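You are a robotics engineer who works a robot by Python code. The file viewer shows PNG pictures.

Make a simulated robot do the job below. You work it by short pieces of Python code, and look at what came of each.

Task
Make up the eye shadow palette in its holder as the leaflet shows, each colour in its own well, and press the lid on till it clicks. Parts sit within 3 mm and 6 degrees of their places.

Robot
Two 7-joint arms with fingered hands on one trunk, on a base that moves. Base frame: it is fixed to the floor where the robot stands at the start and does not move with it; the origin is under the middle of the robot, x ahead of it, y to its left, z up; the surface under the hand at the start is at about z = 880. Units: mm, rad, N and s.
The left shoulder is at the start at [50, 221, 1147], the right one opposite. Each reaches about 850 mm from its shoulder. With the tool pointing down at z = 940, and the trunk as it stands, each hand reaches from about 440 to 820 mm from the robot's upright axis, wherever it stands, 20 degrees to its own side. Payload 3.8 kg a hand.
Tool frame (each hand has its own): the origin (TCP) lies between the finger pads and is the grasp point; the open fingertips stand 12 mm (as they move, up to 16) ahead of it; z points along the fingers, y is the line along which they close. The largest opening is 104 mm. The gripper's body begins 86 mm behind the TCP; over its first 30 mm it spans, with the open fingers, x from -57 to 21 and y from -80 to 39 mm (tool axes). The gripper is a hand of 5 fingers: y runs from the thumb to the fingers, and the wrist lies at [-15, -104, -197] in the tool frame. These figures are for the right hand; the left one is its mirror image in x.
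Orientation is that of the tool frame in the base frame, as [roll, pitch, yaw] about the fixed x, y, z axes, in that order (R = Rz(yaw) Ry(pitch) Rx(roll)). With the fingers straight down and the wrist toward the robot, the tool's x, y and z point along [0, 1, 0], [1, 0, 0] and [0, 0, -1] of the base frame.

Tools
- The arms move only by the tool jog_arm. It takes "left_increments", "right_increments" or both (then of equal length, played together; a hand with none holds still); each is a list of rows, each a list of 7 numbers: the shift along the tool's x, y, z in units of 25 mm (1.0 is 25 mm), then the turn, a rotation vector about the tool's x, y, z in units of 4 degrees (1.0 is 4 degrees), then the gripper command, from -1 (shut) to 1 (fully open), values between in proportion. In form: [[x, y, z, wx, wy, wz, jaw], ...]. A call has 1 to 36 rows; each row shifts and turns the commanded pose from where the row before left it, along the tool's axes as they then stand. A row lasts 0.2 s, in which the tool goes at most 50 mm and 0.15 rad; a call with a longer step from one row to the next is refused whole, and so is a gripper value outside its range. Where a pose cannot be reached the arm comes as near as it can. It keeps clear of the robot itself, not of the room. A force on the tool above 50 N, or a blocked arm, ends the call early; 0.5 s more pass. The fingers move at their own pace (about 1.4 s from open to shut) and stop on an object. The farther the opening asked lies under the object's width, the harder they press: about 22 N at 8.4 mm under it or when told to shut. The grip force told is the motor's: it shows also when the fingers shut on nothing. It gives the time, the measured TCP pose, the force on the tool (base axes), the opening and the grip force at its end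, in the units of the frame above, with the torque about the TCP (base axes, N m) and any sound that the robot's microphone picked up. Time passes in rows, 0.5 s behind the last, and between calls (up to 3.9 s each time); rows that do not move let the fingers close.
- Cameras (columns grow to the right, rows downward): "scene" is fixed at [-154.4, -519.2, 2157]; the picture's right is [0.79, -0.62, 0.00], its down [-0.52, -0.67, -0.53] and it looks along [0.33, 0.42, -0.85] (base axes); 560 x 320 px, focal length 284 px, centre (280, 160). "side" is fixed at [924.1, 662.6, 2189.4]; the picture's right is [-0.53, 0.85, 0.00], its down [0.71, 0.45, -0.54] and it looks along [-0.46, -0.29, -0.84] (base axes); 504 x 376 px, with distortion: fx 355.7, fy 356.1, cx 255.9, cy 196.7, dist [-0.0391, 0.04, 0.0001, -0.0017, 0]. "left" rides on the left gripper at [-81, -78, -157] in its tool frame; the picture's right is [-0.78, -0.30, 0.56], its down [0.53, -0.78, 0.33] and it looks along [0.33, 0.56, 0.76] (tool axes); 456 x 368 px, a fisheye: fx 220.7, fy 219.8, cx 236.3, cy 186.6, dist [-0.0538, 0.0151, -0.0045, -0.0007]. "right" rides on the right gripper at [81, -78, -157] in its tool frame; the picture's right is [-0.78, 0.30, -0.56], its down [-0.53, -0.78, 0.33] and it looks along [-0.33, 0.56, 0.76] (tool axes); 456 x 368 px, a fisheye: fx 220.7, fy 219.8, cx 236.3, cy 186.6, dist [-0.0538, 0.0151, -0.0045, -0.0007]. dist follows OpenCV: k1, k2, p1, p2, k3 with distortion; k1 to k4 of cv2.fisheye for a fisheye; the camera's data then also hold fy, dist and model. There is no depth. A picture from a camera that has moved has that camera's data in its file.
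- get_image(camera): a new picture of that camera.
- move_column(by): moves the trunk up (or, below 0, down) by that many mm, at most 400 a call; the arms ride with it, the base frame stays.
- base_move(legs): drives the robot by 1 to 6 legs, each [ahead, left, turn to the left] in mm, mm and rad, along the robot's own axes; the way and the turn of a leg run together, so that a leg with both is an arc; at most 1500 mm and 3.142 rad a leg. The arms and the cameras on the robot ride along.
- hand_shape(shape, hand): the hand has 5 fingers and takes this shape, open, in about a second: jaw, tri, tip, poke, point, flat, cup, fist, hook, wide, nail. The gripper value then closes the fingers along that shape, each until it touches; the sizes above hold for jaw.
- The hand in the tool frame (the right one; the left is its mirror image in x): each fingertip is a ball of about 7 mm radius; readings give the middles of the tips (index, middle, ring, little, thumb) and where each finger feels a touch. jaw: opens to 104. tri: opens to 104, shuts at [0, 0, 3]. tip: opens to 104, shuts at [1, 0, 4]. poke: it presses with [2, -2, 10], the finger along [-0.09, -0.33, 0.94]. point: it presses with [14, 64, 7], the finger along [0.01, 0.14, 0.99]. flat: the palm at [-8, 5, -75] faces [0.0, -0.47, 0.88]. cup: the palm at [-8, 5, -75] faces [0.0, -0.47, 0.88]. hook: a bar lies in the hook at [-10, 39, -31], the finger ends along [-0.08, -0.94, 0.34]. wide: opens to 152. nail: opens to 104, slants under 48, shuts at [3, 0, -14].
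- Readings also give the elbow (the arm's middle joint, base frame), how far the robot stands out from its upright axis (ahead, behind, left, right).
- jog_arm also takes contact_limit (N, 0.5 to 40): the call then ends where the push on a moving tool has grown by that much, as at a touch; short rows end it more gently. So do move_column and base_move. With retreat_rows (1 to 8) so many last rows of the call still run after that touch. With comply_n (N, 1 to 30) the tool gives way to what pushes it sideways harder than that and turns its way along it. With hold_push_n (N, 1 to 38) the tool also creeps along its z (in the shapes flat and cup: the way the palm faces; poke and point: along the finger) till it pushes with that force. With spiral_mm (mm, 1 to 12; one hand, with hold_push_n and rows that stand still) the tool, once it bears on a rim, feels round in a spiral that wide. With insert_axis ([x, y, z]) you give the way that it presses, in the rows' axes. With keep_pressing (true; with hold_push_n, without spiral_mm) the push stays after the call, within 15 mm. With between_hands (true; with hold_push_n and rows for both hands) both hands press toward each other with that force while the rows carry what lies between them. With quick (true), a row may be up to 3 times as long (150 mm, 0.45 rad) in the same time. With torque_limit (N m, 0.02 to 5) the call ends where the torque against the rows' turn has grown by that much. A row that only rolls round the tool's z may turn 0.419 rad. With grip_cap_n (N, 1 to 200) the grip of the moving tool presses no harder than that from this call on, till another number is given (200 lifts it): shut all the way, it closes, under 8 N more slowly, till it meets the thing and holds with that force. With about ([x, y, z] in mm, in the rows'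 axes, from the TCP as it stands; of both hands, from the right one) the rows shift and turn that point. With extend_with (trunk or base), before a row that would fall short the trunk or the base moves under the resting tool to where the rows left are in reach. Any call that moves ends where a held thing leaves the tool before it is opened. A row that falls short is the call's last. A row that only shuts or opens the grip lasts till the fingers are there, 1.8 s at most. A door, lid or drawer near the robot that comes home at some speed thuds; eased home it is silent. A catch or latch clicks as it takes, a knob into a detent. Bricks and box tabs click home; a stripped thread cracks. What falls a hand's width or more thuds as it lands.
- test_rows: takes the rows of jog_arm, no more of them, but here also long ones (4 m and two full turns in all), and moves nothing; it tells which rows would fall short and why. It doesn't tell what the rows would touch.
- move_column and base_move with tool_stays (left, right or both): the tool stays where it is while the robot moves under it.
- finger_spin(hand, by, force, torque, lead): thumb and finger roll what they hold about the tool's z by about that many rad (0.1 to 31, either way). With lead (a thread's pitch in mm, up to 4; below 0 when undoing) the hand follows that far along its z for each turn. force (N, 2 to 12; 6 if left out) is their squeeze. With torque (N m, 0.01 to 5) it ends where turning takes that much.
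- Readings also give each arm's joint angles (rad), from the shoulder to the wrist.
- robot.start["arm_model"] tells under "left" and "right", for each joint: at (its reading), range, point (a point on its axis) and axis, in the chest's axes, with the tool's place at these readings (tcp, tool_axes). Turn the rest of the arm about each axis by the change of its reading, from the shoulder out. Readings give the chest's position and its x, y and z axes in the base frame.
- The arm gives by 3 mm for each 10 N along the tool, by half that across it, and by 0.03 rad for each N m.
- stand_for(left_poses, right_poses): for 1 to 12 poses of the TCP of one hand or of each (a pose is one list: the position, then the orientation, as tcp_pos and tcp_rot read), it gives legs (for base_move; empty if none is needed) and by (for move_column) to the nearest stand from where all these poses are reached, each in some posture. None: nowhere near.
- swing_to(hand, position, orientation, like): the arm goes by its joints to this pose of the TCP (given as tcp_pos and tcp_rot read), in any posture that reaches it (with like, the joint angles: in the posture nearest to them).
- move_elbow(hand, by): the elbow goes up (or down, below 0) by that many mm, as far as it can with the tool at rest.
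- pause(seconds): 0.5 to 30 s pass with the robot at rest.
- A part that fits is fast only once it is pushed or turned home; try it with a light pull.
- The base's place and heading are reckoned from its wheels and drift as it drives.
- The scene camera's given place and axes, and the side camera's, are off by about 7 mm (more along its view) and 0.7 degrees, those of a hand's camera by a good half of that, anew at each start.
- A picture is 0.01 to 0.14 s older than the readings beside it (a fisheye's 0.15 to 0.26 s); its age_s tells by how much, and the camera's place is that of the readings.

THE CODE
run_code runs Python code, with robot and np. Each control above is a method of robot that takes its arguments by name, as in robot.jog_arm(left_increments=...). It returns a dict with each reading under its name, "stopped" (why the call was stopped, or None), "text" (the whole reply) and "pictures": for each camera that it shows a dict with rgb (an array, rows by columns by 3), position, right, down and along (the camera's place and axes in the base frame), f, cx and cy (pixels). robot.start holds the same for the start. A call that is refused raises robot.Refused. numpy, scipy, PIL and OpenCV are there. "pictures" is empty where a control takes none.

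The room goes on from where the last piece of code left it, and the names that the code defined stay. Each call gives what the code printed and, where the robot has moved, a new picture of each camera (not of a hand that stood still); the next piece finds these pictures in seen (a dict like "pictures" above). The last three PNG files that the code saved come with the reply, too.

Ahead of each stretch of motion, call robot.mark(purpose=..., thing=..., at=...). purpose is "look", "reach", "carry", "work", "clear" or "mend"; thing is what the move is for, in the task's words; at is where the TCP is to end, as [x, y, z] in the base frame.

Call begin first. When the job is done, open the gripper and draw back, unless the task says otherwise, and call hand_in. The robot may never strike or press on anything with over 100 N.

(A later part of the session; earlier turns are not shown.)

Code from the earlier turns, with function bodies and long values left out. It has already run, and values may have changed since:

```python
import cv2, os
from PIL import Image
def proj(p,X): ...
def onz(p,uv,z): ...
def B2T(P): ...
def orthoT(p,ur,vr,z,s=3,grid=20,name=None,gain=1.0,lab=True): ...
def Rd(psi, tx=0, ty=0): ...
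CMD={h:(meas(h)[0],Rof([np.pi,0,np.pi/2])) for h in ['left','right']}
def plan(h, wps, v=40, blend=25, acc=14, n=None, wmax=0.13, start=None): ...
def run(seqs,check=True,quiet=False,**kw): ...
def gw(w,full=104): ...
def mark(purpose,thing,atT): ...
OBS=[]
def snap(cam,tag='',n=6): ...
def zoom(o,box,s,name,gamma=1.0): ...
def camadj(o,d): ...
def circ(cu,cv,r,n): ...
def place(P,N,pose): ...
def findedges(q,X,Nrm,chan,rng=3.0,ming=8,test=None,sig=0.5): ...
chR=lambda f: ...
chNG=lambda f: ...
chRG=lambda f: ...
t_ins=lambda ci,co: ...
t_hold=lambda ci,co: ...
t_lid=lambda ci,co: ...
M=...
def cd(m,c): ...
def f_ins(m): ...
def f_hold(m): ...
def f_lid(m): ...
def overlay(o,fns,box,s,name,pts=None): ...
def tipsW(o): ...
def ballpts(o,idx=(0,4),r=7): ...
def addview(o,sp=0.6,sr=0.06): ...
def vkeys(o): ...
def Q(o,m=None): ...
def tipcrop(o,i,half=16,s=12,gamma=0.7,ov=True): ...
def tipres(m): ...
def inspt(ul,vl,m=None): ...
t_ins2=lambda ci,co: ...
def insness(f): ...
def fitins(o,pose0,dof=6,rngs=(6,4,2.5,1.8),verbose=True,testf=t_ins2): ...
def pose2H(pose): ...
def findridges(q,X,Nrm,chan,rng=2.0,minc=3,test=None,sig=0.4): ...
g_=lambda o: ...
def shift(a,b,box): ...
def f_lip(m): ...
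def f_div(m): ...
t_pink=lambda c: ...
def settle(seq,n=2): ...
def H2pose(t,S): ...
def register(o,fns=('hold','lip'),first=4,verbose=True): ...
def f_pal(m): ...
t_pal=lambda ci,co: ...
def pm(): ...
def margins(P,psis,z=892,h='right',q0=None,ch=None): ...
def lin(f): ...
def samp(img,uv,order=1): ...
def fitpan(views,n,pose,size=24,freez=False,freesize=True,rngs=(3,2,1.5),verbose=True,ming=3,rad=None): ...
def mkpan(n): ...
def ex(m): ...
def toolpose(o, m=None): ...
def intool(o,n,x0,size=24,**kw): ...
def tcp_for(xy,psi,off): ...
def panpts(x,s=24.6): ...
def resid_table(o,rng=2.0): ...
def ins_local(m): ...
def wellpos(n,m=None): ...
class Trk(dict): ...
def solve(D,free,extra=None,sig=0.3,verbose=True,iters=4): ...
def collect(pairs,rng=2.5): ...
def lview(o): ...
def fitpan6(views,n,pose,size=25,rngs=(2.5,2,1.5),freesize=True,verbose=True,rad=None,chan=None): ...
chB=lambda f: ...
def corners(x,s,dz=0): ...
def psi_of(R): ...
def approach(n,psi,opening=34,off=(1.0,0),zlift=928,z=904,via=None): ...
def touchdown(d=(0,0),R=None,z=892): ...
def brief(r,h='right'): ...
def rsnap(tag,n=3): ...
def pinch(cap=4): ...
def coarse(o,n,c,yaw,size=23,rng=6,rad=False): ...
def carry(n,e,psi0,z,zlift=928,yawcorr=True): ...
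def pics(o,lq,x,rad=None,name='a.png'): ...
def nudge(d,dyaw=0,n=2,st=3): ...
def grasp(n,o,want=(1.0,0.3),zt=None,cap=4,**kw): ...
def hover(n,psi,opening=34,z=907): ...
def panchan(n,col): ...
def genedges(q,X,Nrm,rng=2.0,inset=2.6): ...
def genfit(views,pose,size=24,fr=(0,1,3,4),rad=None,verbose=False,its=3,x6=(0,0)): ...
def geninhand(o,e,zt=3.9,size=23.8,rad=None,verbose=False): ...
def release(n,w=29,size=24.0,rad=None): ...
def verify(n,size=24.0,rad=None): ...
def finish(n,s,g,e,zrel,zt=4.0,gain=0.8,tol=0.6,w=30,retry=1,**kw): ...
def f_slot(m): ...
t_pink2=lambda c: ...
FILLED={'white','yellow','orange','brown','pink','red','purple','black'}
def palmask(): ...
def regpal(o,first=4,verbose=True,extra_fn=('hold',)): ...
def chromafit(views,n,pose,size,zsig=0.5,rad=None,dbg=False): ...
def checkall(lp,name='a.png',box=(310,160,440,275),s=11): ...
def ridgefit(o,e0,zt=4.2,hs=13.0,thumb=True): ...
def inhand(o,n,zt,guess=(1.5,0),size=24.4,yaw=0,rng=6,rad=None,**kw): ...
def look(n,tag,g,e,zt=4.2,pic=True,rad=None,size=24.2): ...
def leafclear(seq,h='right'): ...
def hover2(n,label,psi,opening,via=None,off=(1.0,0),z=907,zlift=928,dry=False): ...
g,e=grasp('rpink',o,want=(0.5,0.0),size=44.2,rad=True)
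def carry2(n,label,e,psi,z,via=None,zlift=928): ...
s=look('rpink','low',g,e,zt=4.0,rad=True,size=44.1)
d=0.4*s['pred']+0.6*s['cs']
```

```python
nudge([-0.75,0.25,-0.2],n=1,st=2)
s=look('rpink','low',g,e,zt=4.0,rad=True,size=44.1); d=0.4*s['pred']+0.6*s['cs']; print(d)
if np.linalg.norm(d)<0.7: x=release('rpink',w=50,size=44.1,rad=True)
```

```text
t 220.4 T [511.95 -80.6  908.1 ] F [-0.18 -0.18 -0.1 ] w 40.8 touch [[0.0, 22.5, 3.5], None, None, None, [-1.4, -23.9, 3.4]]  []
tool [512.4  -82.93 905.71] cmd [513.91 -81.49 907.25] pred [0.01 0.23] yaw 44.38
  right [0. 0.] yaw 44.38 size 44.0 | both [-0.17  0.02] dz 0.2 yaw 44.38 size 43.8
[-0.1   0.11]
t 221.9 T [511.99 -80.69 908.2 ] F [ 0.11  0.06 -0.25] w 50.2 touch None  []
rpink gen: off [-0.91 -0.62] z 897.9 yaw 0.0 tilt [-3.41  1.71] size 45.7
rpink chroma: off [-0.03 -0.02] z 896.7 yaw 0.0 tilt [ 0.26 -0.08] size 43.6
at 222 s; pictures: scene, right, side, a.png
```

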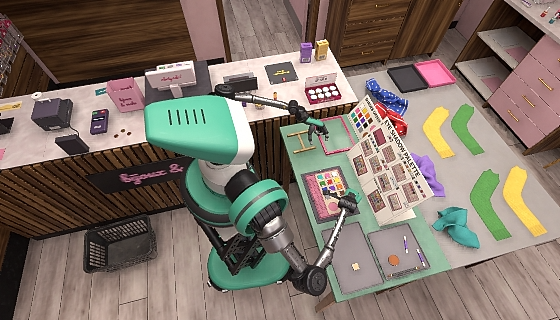

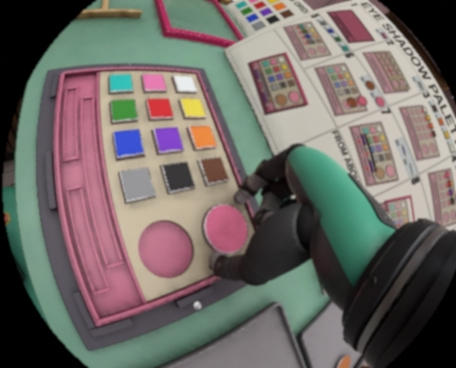

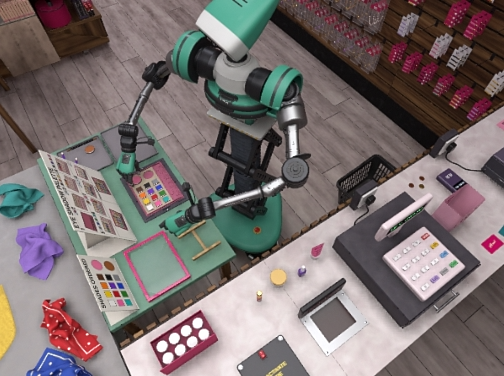

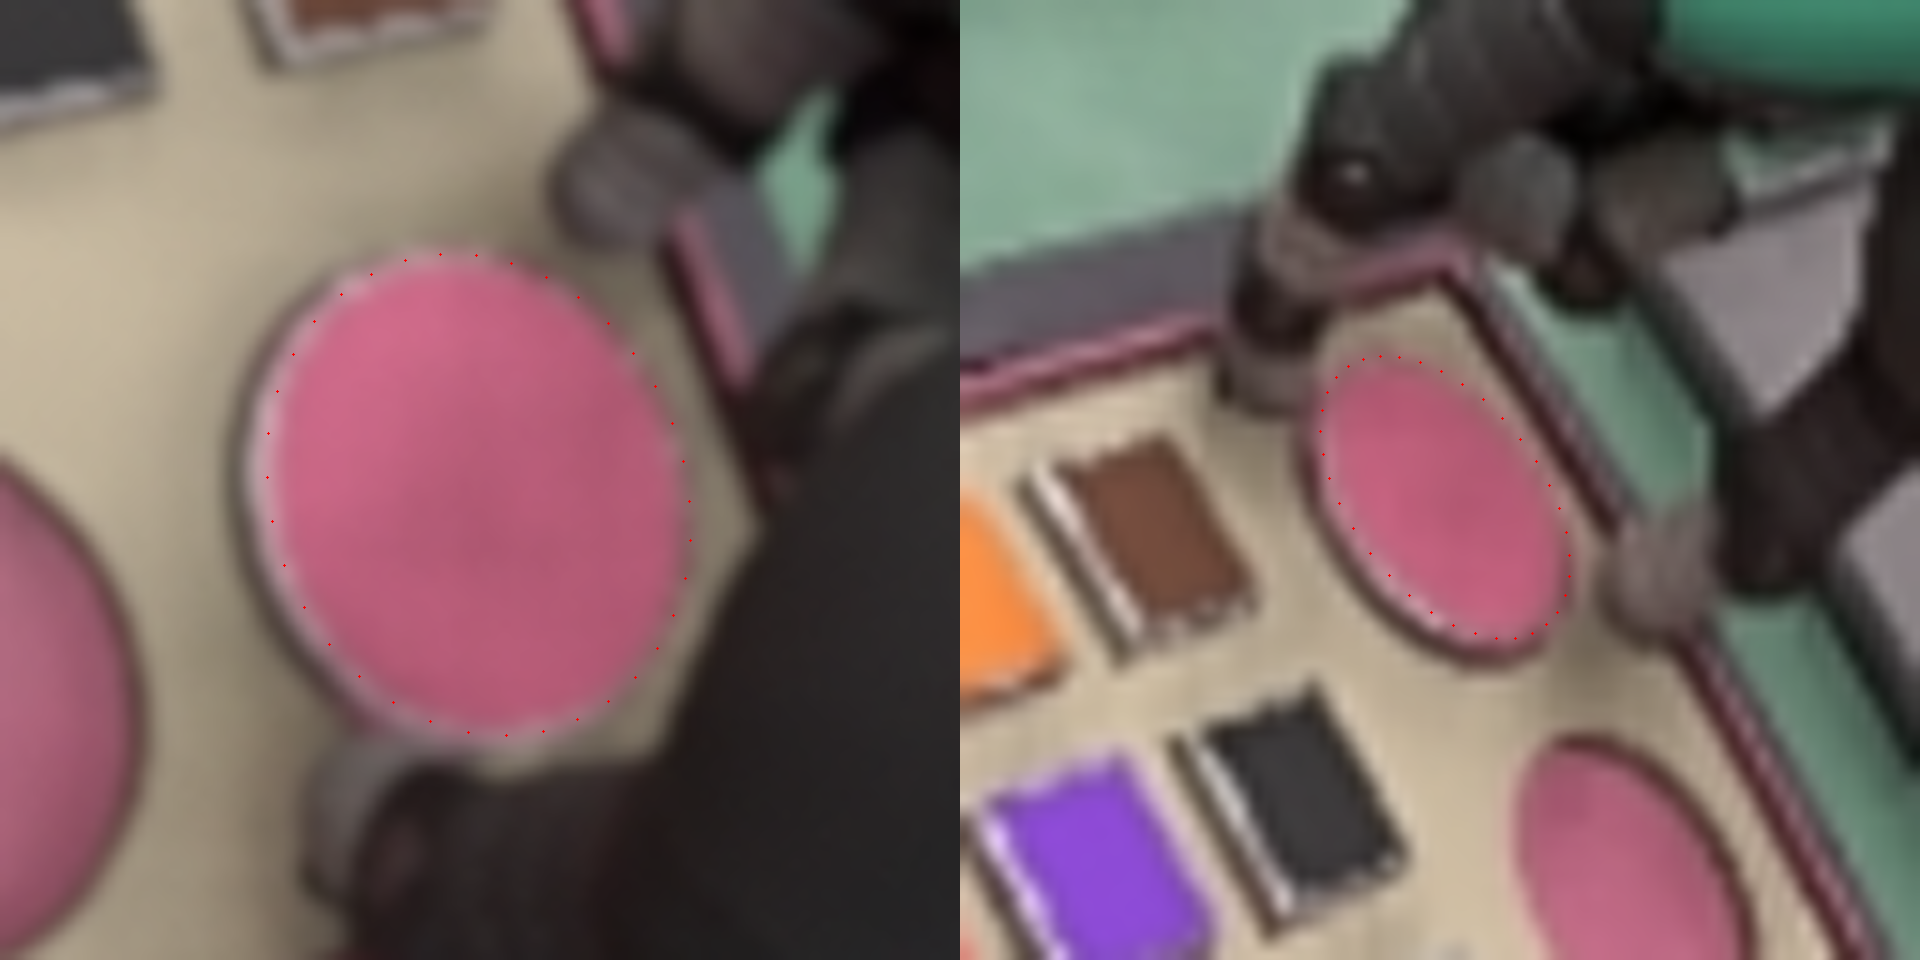

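```python
FILLED.add('rpink')
M['rbrown_u'],M['rbrown_v']=624.8,-380.3
for via in ((535,-250,25),(545,-275,25),(540,-290,25)): hover2('rbrown','round brown pan',20,56,via=via,off=(0.5,0),dry=True)
via=(540,-290,25); seq=hover2('rbrown','round brown pan',20,56,via=via,off=(0.5,0),dry=True)
if leafclear(seq)>8:
    o=hover2('rbrown','round brown pan',20,56,via=via,off=(0.5,0))
    g,e=grasp('rbrown',o,want=(0.3,-0.1),size=44.1,rad=True); print(g['x'])
```

```text
16 rows; leaflet clearance 24.451118175638612
16 rows; leaflet clearance 19.357073069894682
16 rows; leaflet clearance 23.100822068404113
16 rows; leaflet clearance 23.100822068404113
16 rows; leaflet clearance 23.100822068404113
t 225.3 T [ 623.05 -380.18  906.  ] F [0.19 0.56 0.1 ] w 55.5 touch None  []
seen at [0.94 2.57 0.  ]
t 226.9 T [ 626.01 -379.96  897.  ] F [0.  0.  0.5] w 56.7 touch [[2.6, 37.9, 12.0], None, None, None, None] STOP []
t 227.8 T [ 624.62 -379.04  895.3 ] F [0.05 0.25 0.96] w 40.8 touch [[0.7, 27.0, 9.1], None, None, None, [-0.5, -23.0, 2.8]]  []
in hand [0.38 0.16 0.  ]
[ 625.23 -378.66  892.89   19.78   44.41]
at 228 s; pictures: scene, right, side, b.png
```

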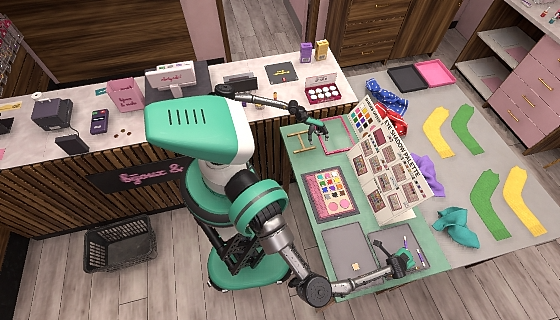

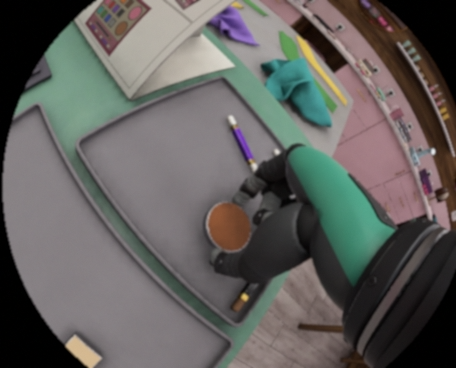

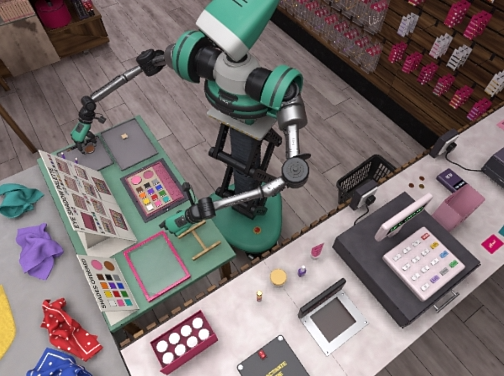

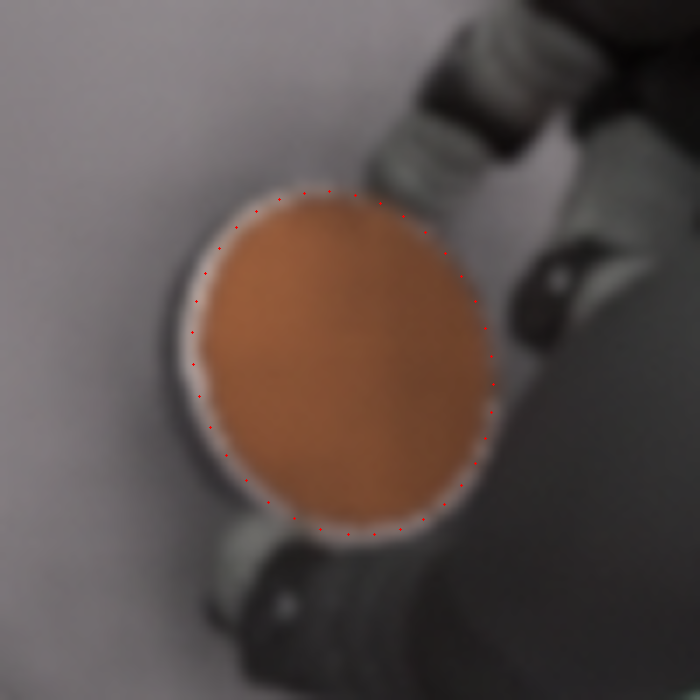

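```python
def carry2(n,label,e,psi,z,via=None,zlift=928,bias=(0,0)):
    t=tcp_for(wellpos(n),psi,e[:2])+bias; c=B2T(CMD['right'][0]); R0=CMD['right'][1]
    wps=[([*c[:2],zlift],R0,None)]+([([via[0],via[1],zlift+2],Rd(via[2]),None)] if via else [])+[([*t,zlift+2],Rd(psi),None),([*t,z],None,None)]
    seq=settle(plan('right',wps,v=38,acc=8,blend=20),3); lc=leafclear(seq); print(len(seq),'rows; leaflet clearance',lc); assert lc>7
    mark('carry',label,[*t,z-3]); r=run({'right':seq},quiet=True); brief(r); return r
carry2('rbrown','round brown pan',e,45,909.5,bias=(0.8,1.2))
s=look('rbrown','above',g,e,rad=True,size=44.1)
```

```text
19 rows; leaflet clearance 18.52316538340574
t 231.8 T [452.53 -81.77 909.  ] F [-0.14  0.16 -0.17] w 40.0 touch [[0.0, 22.9, 3.7], None, None, None, [-1.3, -23.4, 3.1]]  []
tool [452.48 -82.35 907.26] cmd [454.98 -82.46 909.5 ] pred [-1.69  1.34] yaw 44.65
  right [-2.39  0.75] yaw 44.65 size 43.9 | both [-2.53  0.85] dz 0.0 yaw 44.65 size 43.6
at 232 s; pictures: scene, right, side, a.png
```

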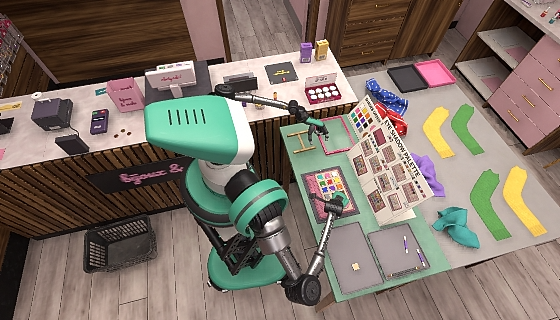

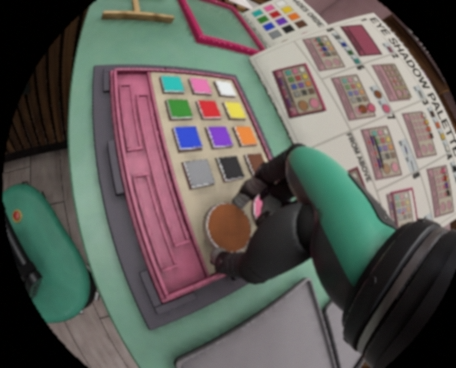

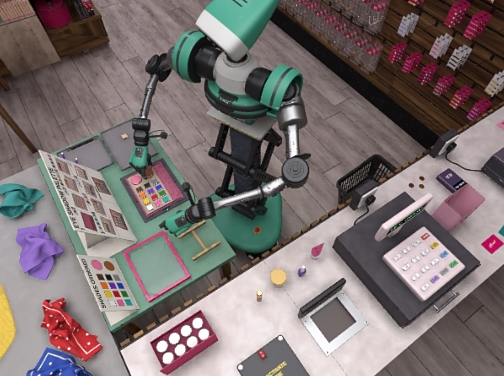

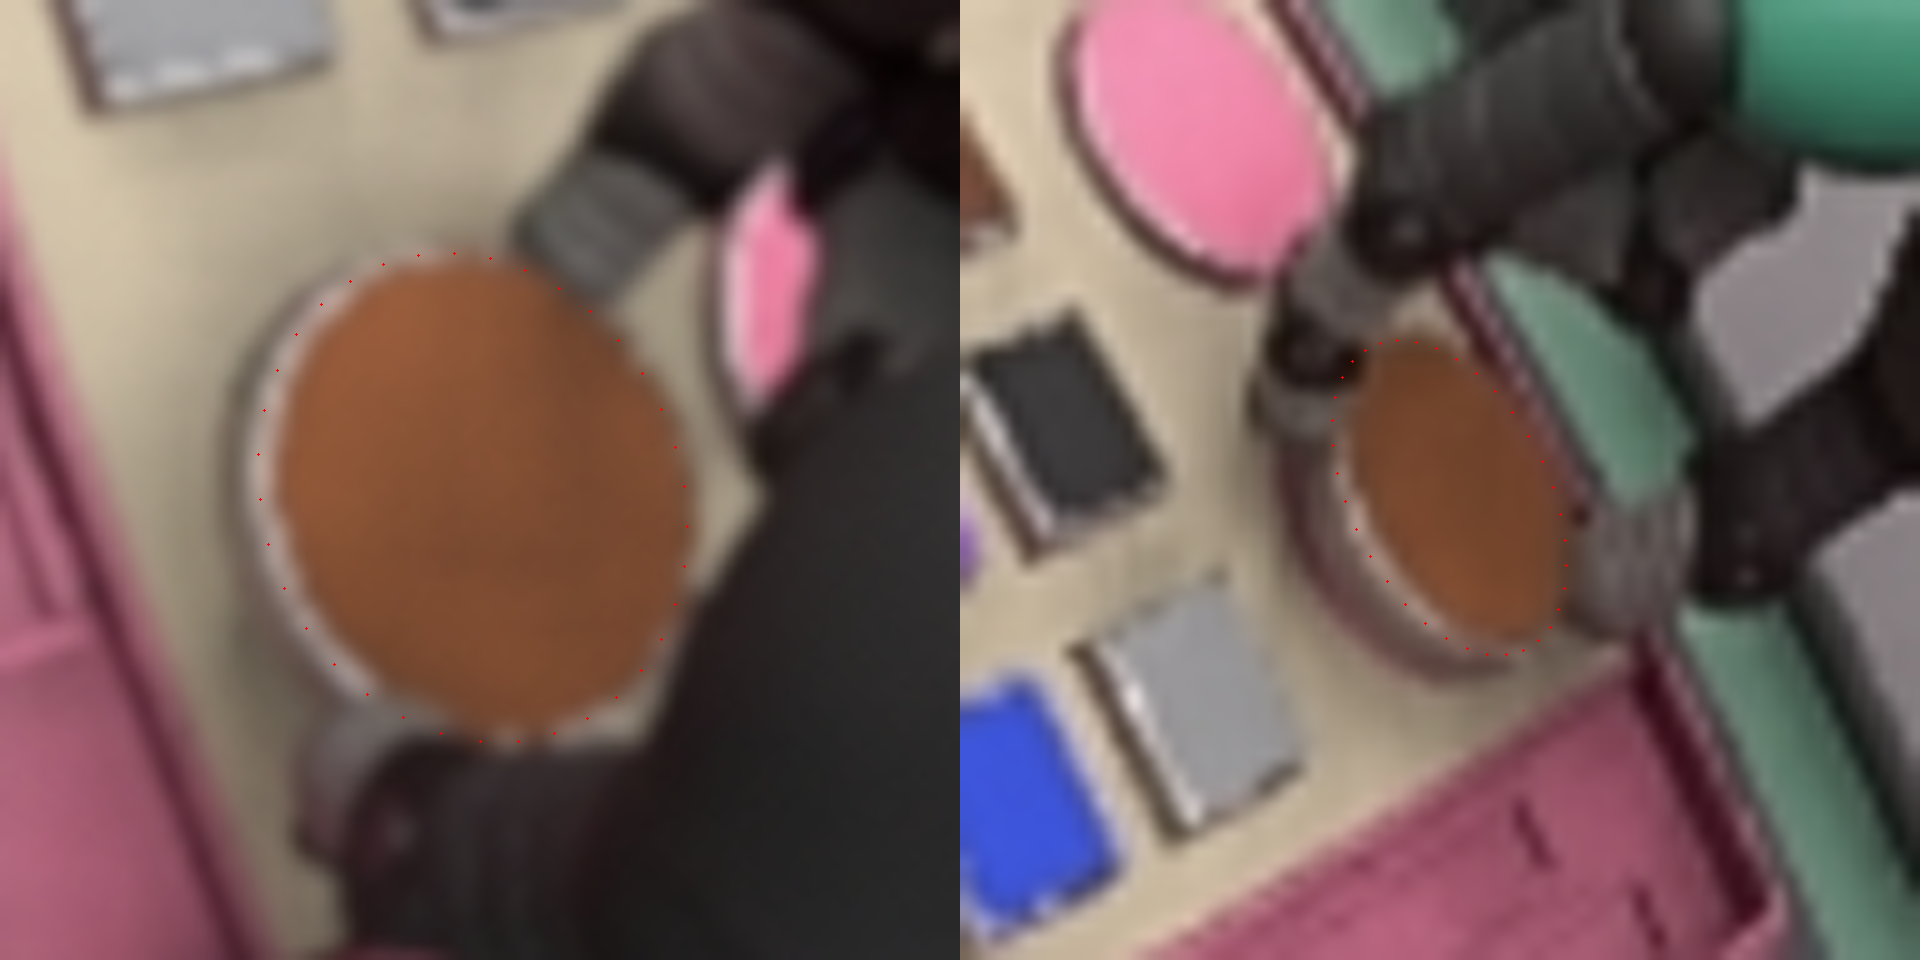

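```python
op=[o for o in OBS if o['tag']=='above_rpink' and o['cam']=='right'][-1]; ob=s['o']
a=cv2.resize(op['rgb'][195:262,198:262],None,fx=14,fy=14,interpolation=cv2.INTER_CUBIC); b=cv2.resize(ob['rgb'][195:262,198:262],None,fx=14,fy=14,interpolation=cv2.INTER_CUBIC)
def rimfit(o,e,zt=4.2):
    p,R=toolpose(o); c=B2T(p+R@[e[0],e[1],zt]); X,N=place(*circ(0,0,22.4,72),[*c,0]); t=(X-p)@R
    E,n,ok=findridges(Q(o),X,N,lambda f:f.min(-1),1.5,minc=2.5)
    ang=np.degrees(np.arctan2(t[:,1],t[:,0])); d=np.sum((E-proj(Q(o),X))*n,1)
    return ang,d,ok
for oo in (op,ob):
    ang,d,ok=rimfit(oo,(0.16,-0.31)); k=np.argsort(ang); print([(int(ang[i]),round(float(d[i]),2)) for i in k if ok[i]])
Image.fromarray(np.hstack([a,b])).save('a.png')
```

```text
[(-179, -0.35), (-174, -0.55), (-169, -0.29), (-164, -0.06), (-159, 0.32), (-154, 0.87), (-149, 1.31), (-144, 1.34), (-139, 0.8), (-134, 0.19), (-129, -0.15), (-124, -0.46), (-119, -0.66), (-114, -0.7), (-109, -0.8), (-104, -1.09), (-100, -1.11), (-95, -0.76), (-90, -0.19), (-80, -0.25), (-75, -0.26), (-70, -0.25), (-65, -0.27), (-60, -0.28), (-55, -0.33), (-50, -0.3), (-45, -0.27), (-40, -0.37), (-35, -0.52), (-31, -0.32), (-26, -0.1), (-21, -0.18), (-16, -0.5), (-11, -0.54), (-6, -0.47), (-1, -0.37), (3, -0.32), (8, -0.37), (13, -0.45), (18, -0.54), (23, -0.63), (28, -0.77), (33, -0.86), (38, -0.81), (43, -0.6), (48, -0.42), (53, -0.53), (58, -0.52), (63, -0.34), (68, -0.3), (73, -0.7), (78, -1.2), (104, 0.32), (109, 0.24), (114, -0.35), (119, -0.6), (124, -0.73), (129, -0.9), (134, -0.98), (139, -0.92), (144, -0.91), (149, -0.84), (154, -0.16), (160, 0.84), (165, 1.03), (170, 0.99), (175, 0.57)]
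[(-179, 0.33), (-174, -0.06), (-169, 0.05), (-164, 0.32), (-159, 0.8), (-154, 1.21), (-144, 1.14), (-139, 0.67), (-134, 0.34), (-129, 0.23), (-124, -0.13), (-119, -0.46), (-114, -0.52), (-109, -0.77), (-104, -1.11), (-99, -0.95), (-94, -0.59), (-89, -0.23), (-84, 0.03), (-80, -0.11), (-75, -0.13), (-70, -0.12), (-65, -0.1), (-60, -0.08), (-55, -0.06), (-50, -0.1), (-45, -0.16), (-40, -0.23), (-35, -0.15), (-30, 0.06), (-25, 0.01), (-20, -0.07), (-15, -0.24), (-11, -0.34), (-6, -0.33), (-1, -0.29), (3, -0.3), (8, -0.36), (13, -0.46), (18, -0.56), (23, -0.56), (28, -0.46), (33, -0.14), (38, -0.02), (43, -0.13), (48, -0.35), (53, -0.54), (58, -0.51), (69, 0.1), (170, 1.34), (175, 1.0)]
at 232 s; pictures: a.png
```

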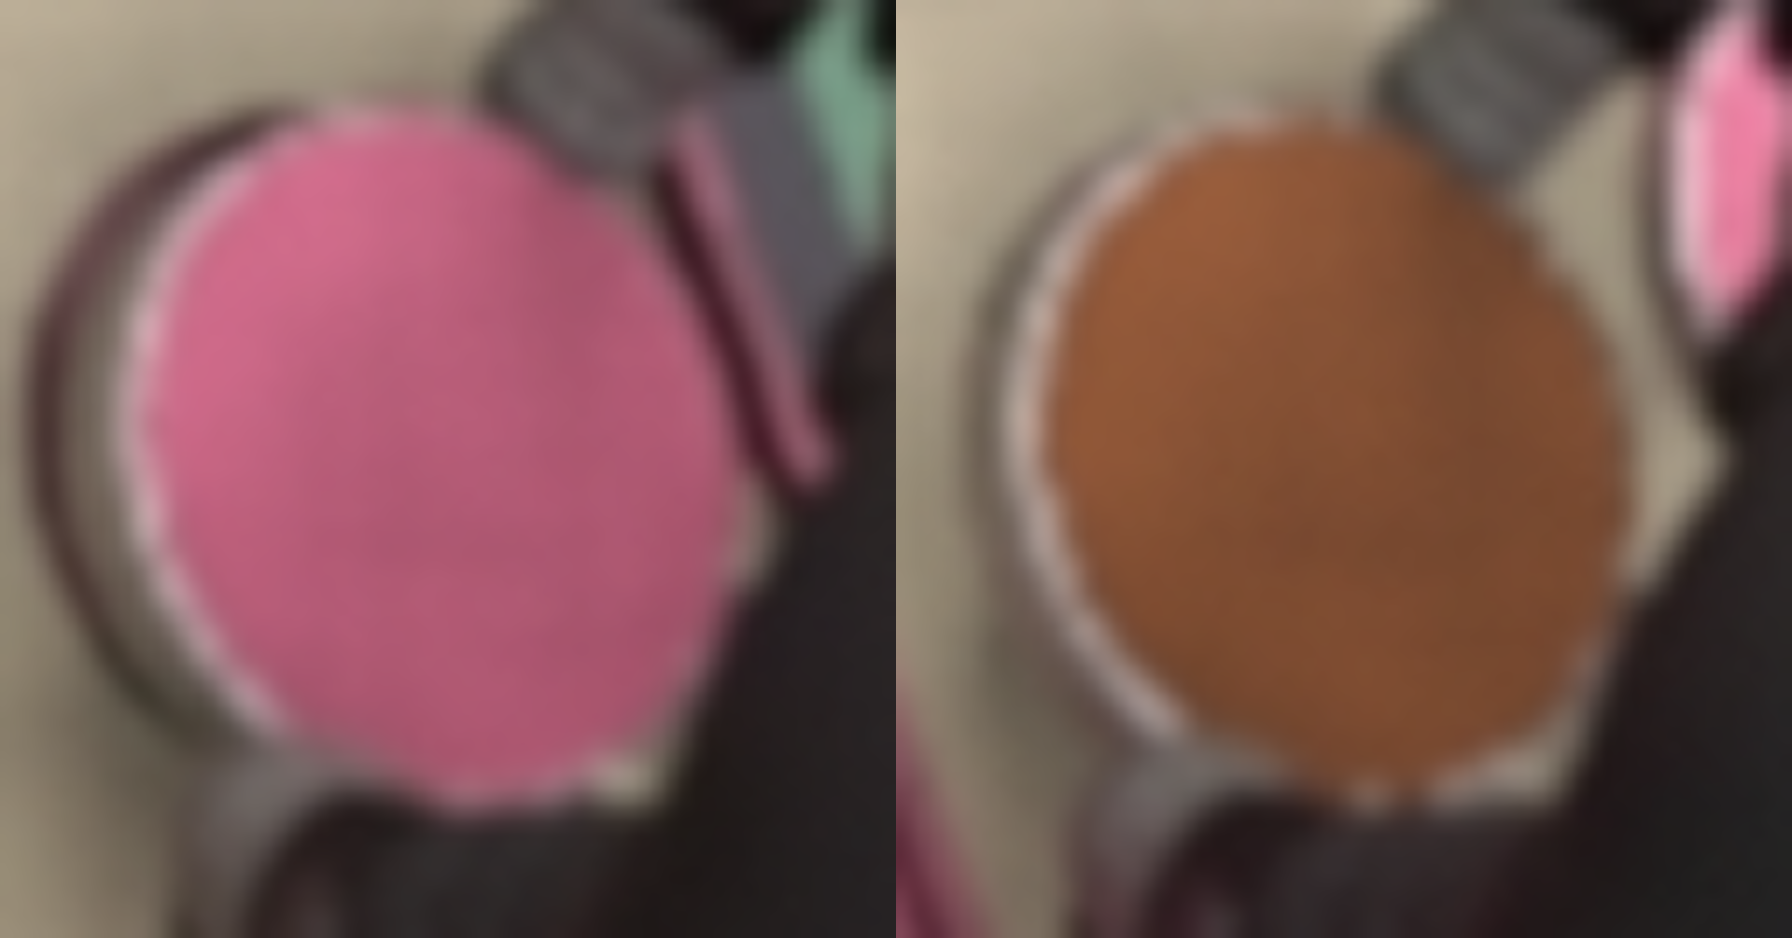

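```python
e=np.array([0.1,-0.5,0])
nudge([1.7,-0.55,-1.2],n=2,st=2)
s=look('rbrown','low',g,e,zt=4.0,rad=True,size=44.1); d=s['pred']; print(d)
if np.linalg.norm(d)<0.6: x=release('rbrown',w=50,size=44.1,rad=True)
```

```text
t 232.7 T [455.08 -81.85 906.9 ] F [ 0.09  0.13 -0.26] w 40.0 touch [[-0.1, 22.0, 3.9], None, None, None, [-0.9, -22.8, 3.0]]  []
tool [454.65 -83.18 906.39] cmd [456.68 -83.01 908.3 ] pred [ 0.21 -0.17] yaw 44.66
  right [-0.23 -0.1 ] yaw 44.66 size 44.0 | both [-0.18 -0.  ] dz -0.2 yaw 44.66 size 43.9
[ 0.21 -0.17]
t 234.4 T [455.12 -81.94 907.1 ] F [-0.03  0.09 -0.03] w 49.8 touch None  []
rbrown gen: off [0.65 0.84] z 897.7 yaw 0.0 tilt [-0.39 -1.85] size 42.7
rbrown chroma: off [1.2  0.95] z 894.6 yaw 0.0 tilt [ 2.58 -0.2 ] size 44.1
at 234 s; pictures: scene, right, side, a.png
```

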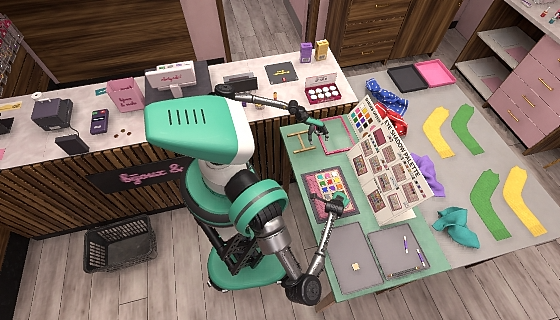

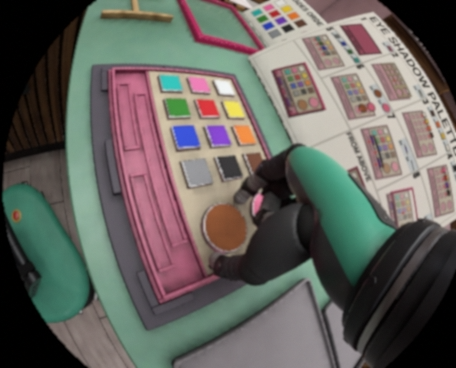

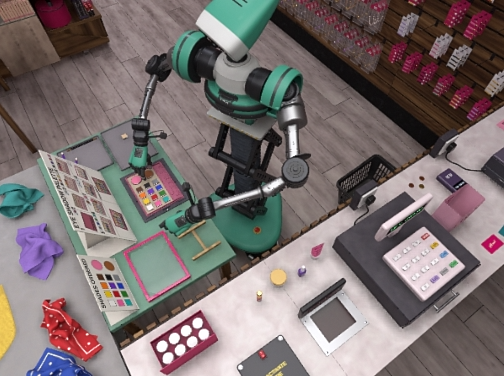

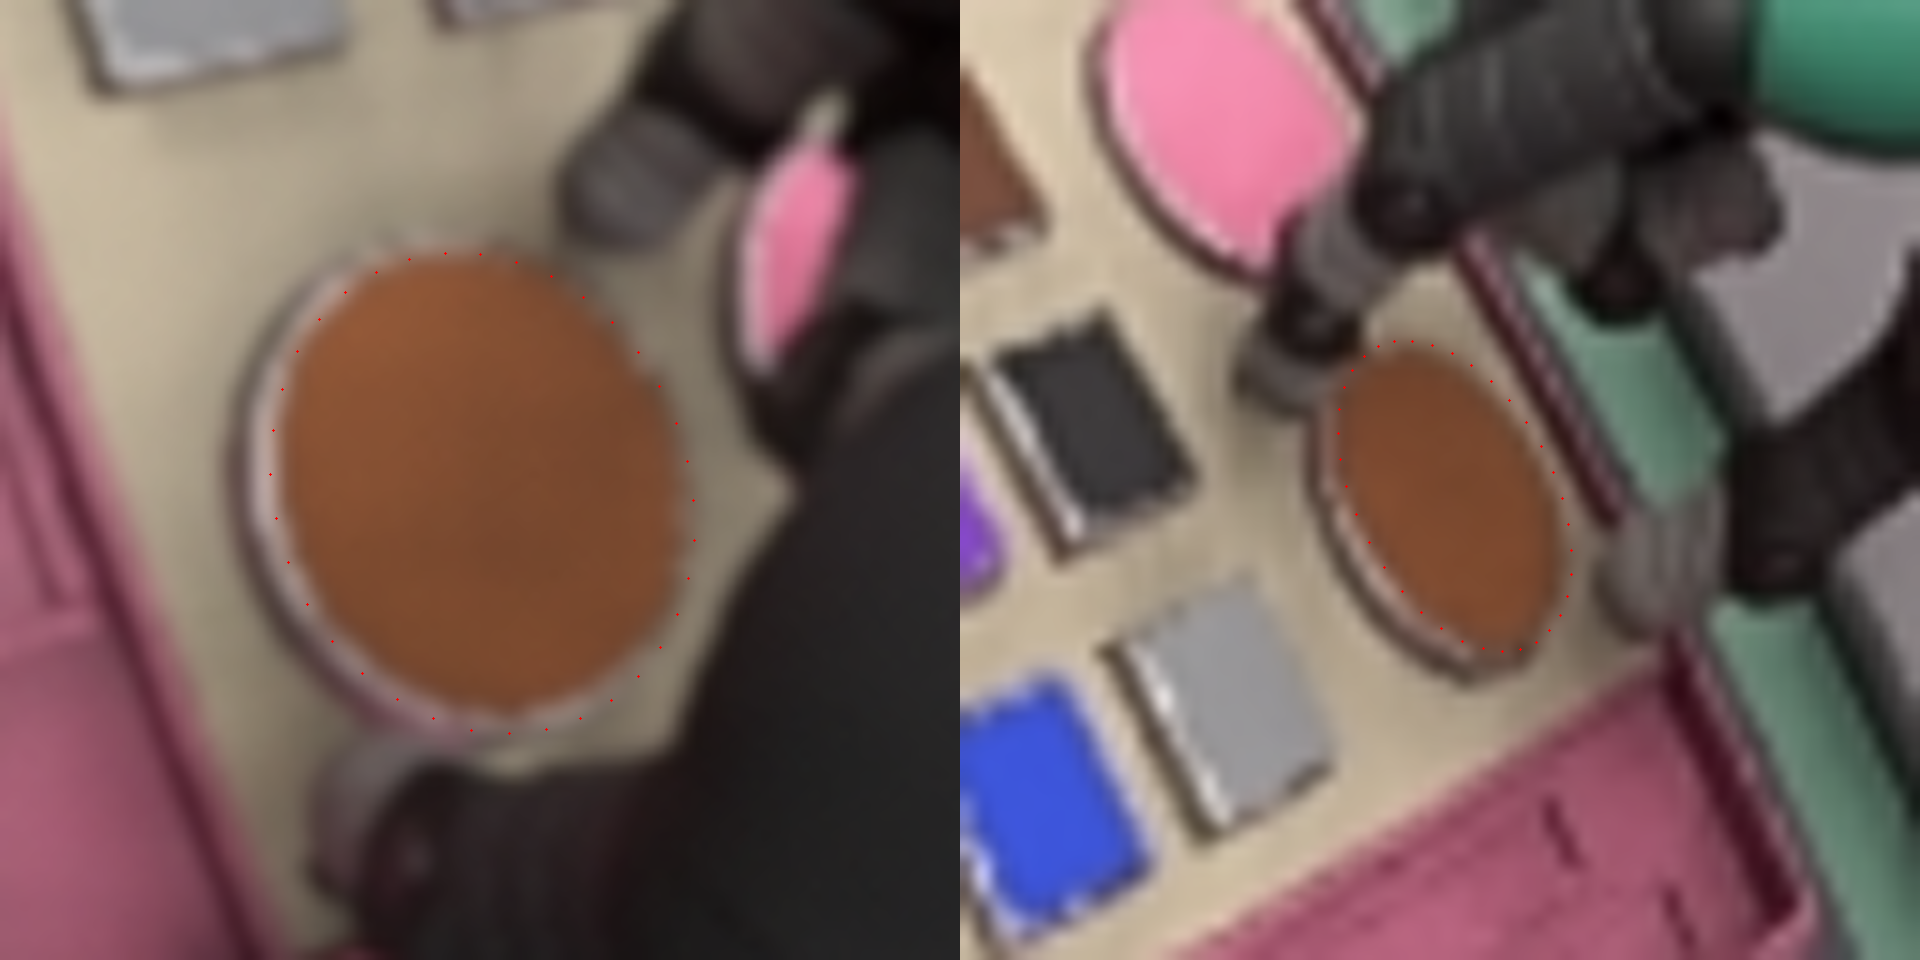

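```python
FILLED.add('rbrown')
tg=lambda t,c='right':[o for o in OBS if o['tag']==t and o['cam']==c][-1]
print([(o['id'],o['tag'],B2T(Q(o)['position'])) for o in OBS if o['cam']=='right' and ('hover' in o['tag'] or 'grip' in o['tag'])])
ims=[orthoT(Q(tg(t)),(545,780),(-465,-285),889.7,s=3.6,grid=20,gain=1.3) for t in ('hover_green','hover_teal','hover_rbrown')]
Image.fromarray(np.hstack(ims)).save('a.png')
ims=[orthoT(Q(tg(t)),(545,780),(-465,-285),889.7,s=3.6,grid=20,gain=1.3) for t in ('hover_orange','hover_pink','hover_brown')]
Image.fromarray(np.hstack(ims)).save('b.png')
sc=snap('scene','s234',12); zoom(sc,(365,215,440,290),14,'c.png')
```

```text
[(19, 'hoverwhite', array([ 419.46, -300.41, 1068.86])), (21, 'gripwhite', array([ 422.26, -305.47, 1051.3 ])), (30, 'hover_orange', array([ 276.96, -410.27, 1061.98])), (31, 'grip_orange', array([ 284.14, -410.01, 1050.62])), (38, 'hover_brown', array([ 393.06, -322.34, 1061.61])), (39, 'grip_brown', array([ 394.83, -322.44, 1052.31])), (50, 'hover_yellow', array([ 292.7 , -335.59, 1060.02])), (51, 'grip_yellow', array([ 298.49, -340.73, 1051.7 ])), (58, 'hover_pink', array([ 420.85, -306.27, 1063.01])), (59, 'grip_pink', array([ 423.56, -306.83, 1050.91])), (70, 'hover_purple', array([ 333.69, -378.12, 1063.91])), (71, 'grip_purple', array([ 338.28, -378.35, 1051.41])), (78, 'hover_red', array([ 336.13, -175.97, 1062.8 ])), (79, 'grip_red', array([ 338.64, -175.95, 1050.8 ])), (88, 'hover_black', array([ 353.45, -257.16, 1061.6 ])), (89, 'grip_black', array([ 354.65, -257.6 , 1051.81])), (97, 'hover_teal', array([ 352.85, -377.7 , 1060.7 ])), (98, 'grip_teal', array([ 352.79, -378.7 , 1051.1 ])), (105, 'hover_blue', array([ 436.64, -322.96, 1061.81])), (106, 'grip_blue', array([ 437.46, -325.05, 1050.71])), (115, 'hover_green',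 array([ 435.52, -337.07, 1061.81])), (116, 'grip_green', array([ 434.  , -338.86, 1052.09])), (123, 'hover_grey', array([ 395.66, -278.32, 1062.41])), (125, 'grip_grey', array([ 397.45, -274.99, 1051.41])), (134, 'hover_rpink', array([ 540.42, -212.06, 1061.8 ])), (137, 'grip_rpink', array([ 543.3 , -210.9 , 1050.91])), (154, 'hover_rbrown', array([ 523.92, -334.76, 1061.2 ])), (155, 'grip_rbrown', array([ 526.14, -332.35, 1052.5 ]))]
at 234 s; pictures: a.png, b.png, c.png
```

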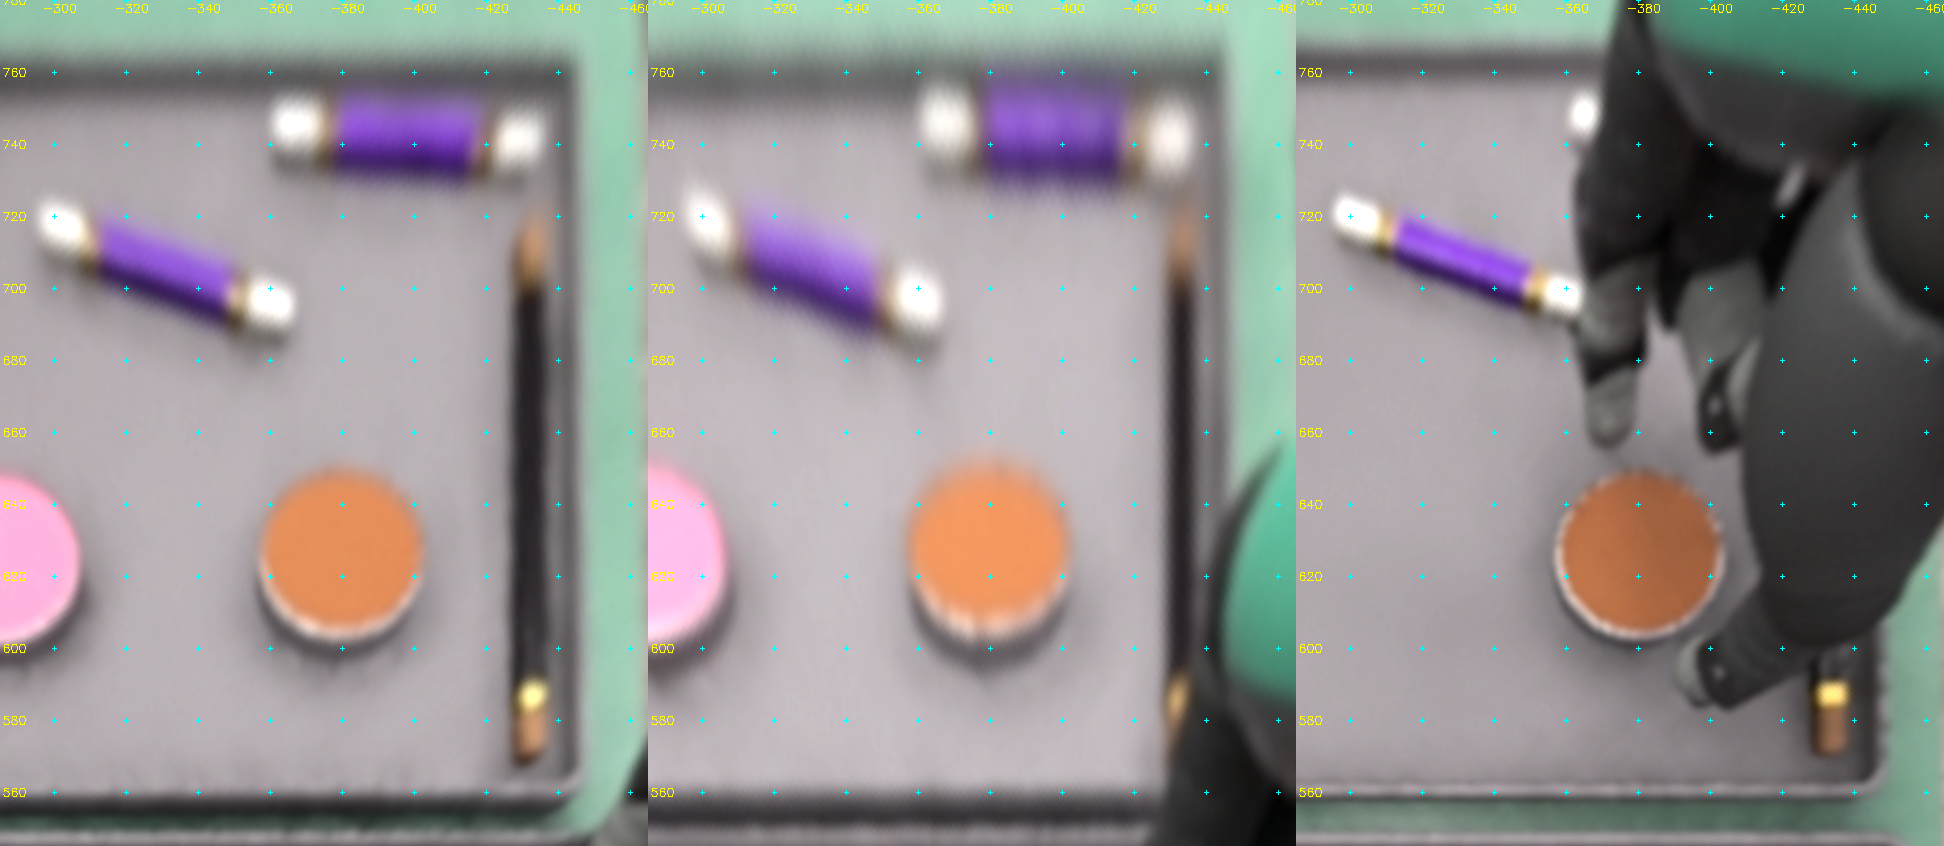

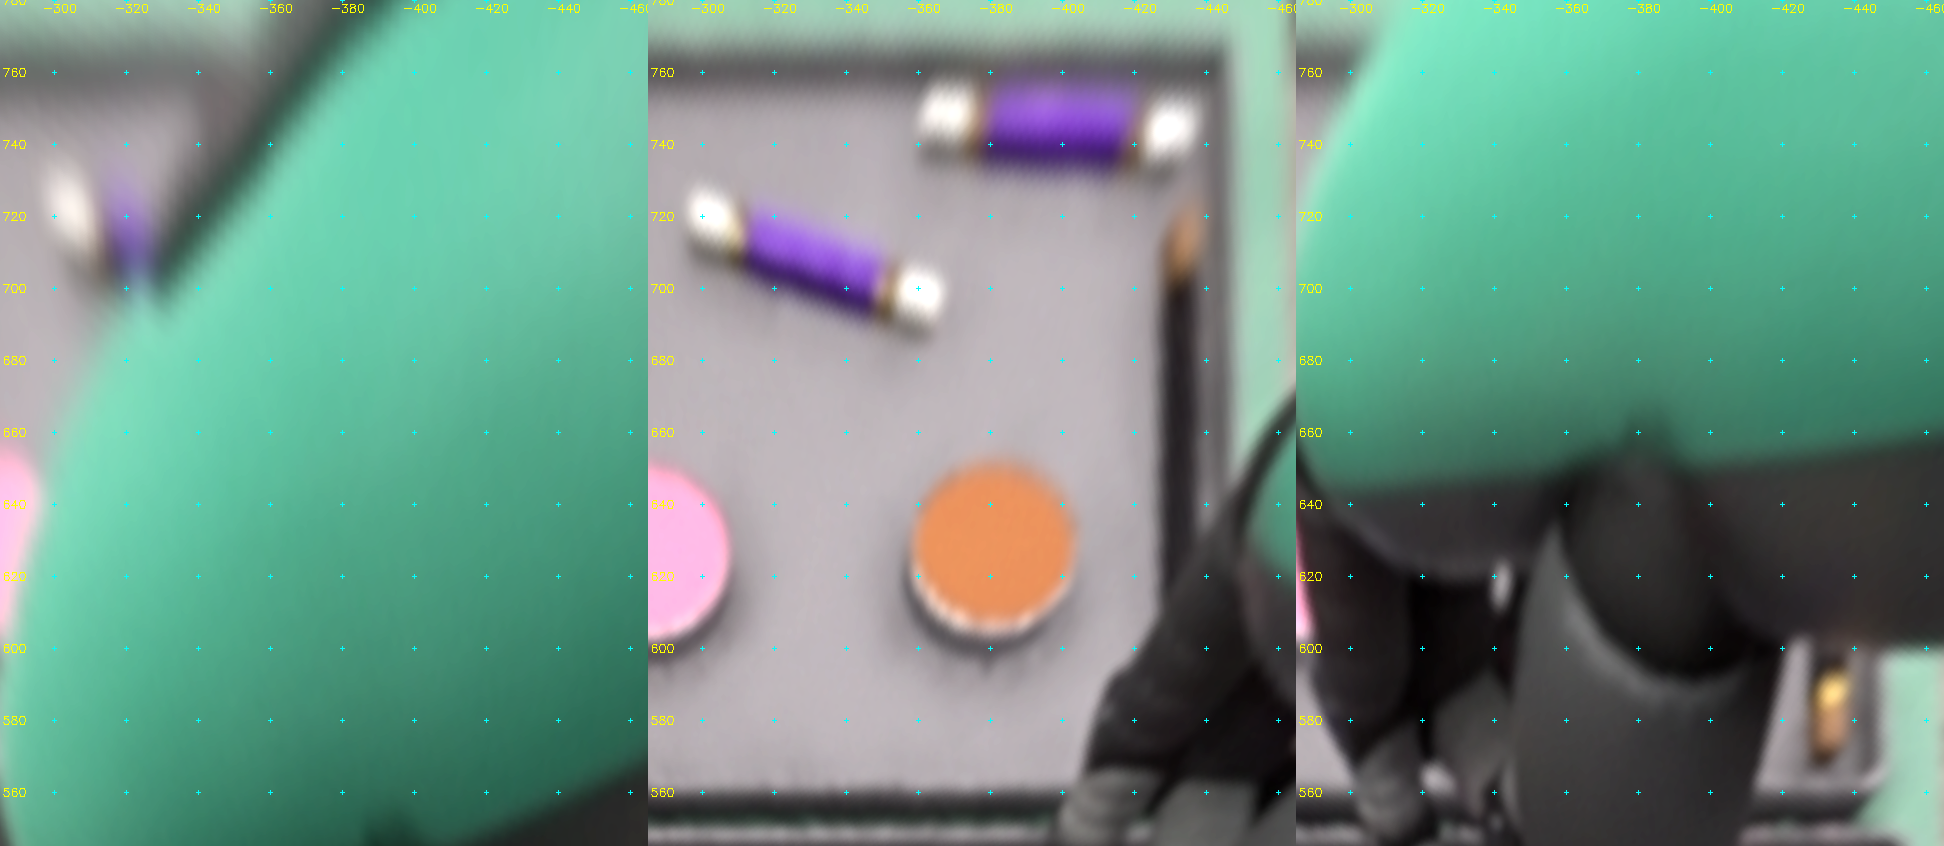

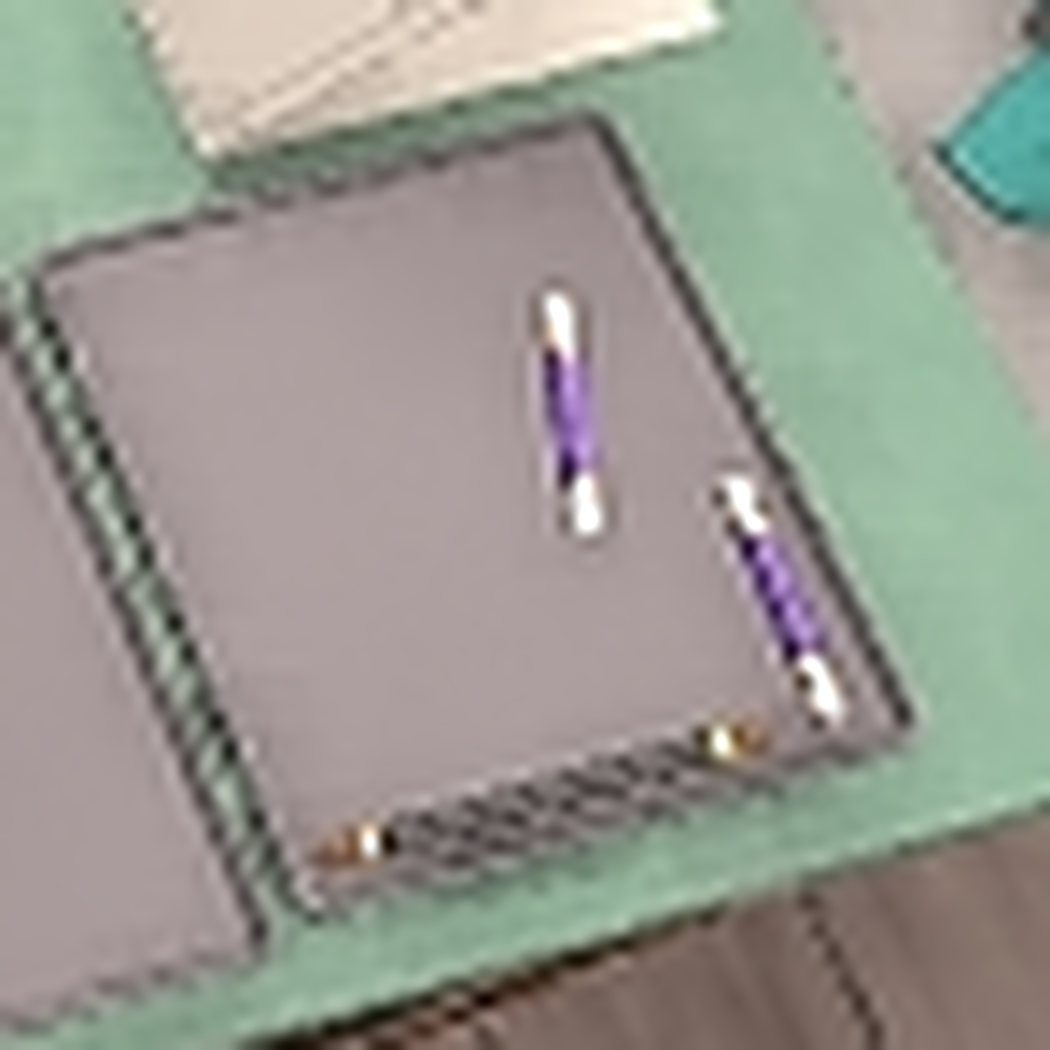

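```python
sd=snap('side','s234',8)
def ray(o,px):
    q=Q(o); X=onz(q,np.array([px],float),0.0)[0] if True else None
    d=X-q['position']; return q['position'],d/np.linalg.norm(d)
def tri(obs):
    A=np.zeros((3,3)); b=np.zeros(3)
    for o,px in obs:
        c,d=ray(o,px); P=np.eye(3)-np.outer(d,d); A+=P; b+=P@c
    X=np.linalg.solve(A,b); return B2T(X),[np.round(proj(Q(o),X)-px,1) for o,px in obs]
try:
    print('top right',tri([(sc,(434.5,196)),(sd,(38.5,150.5)),(OBS[5],(275,121))]))
    print('bottom right',tri([(sc,(379.5,226)),(OBS[5],(169,201)),(tg('hover_rpink'),(170,184))]))
except Exception as ex: print(ex)
print([(o['id'],o['cam'],o['tag']) for o in OBS[14:30]])
```

```text
'cam'
[(14, 'left', 'insdown'), (15, 'scene', 'sc4'), (16, 'side', 'sd4'), (17, 'left', 'park'), (18, 'right', 'overwhite'), (19, 'right', 'hoverwhite'), (20, 'right', 'atwhite'), (21, 'right', 'gripwhite'), (22, 'right', 'liftwhite'), (23, 'right', 'above_white'), (24, 'left', 'above_white'), (25, 'right', 'low_white'), (26, 'right', 'rel_white'), (27, 'left', 'rel_white'), (28, 'right', 'rel_white2'), (29, 'left', 'rel_white2')]
at 234 s; pictures: none, as the robot has not moved
```

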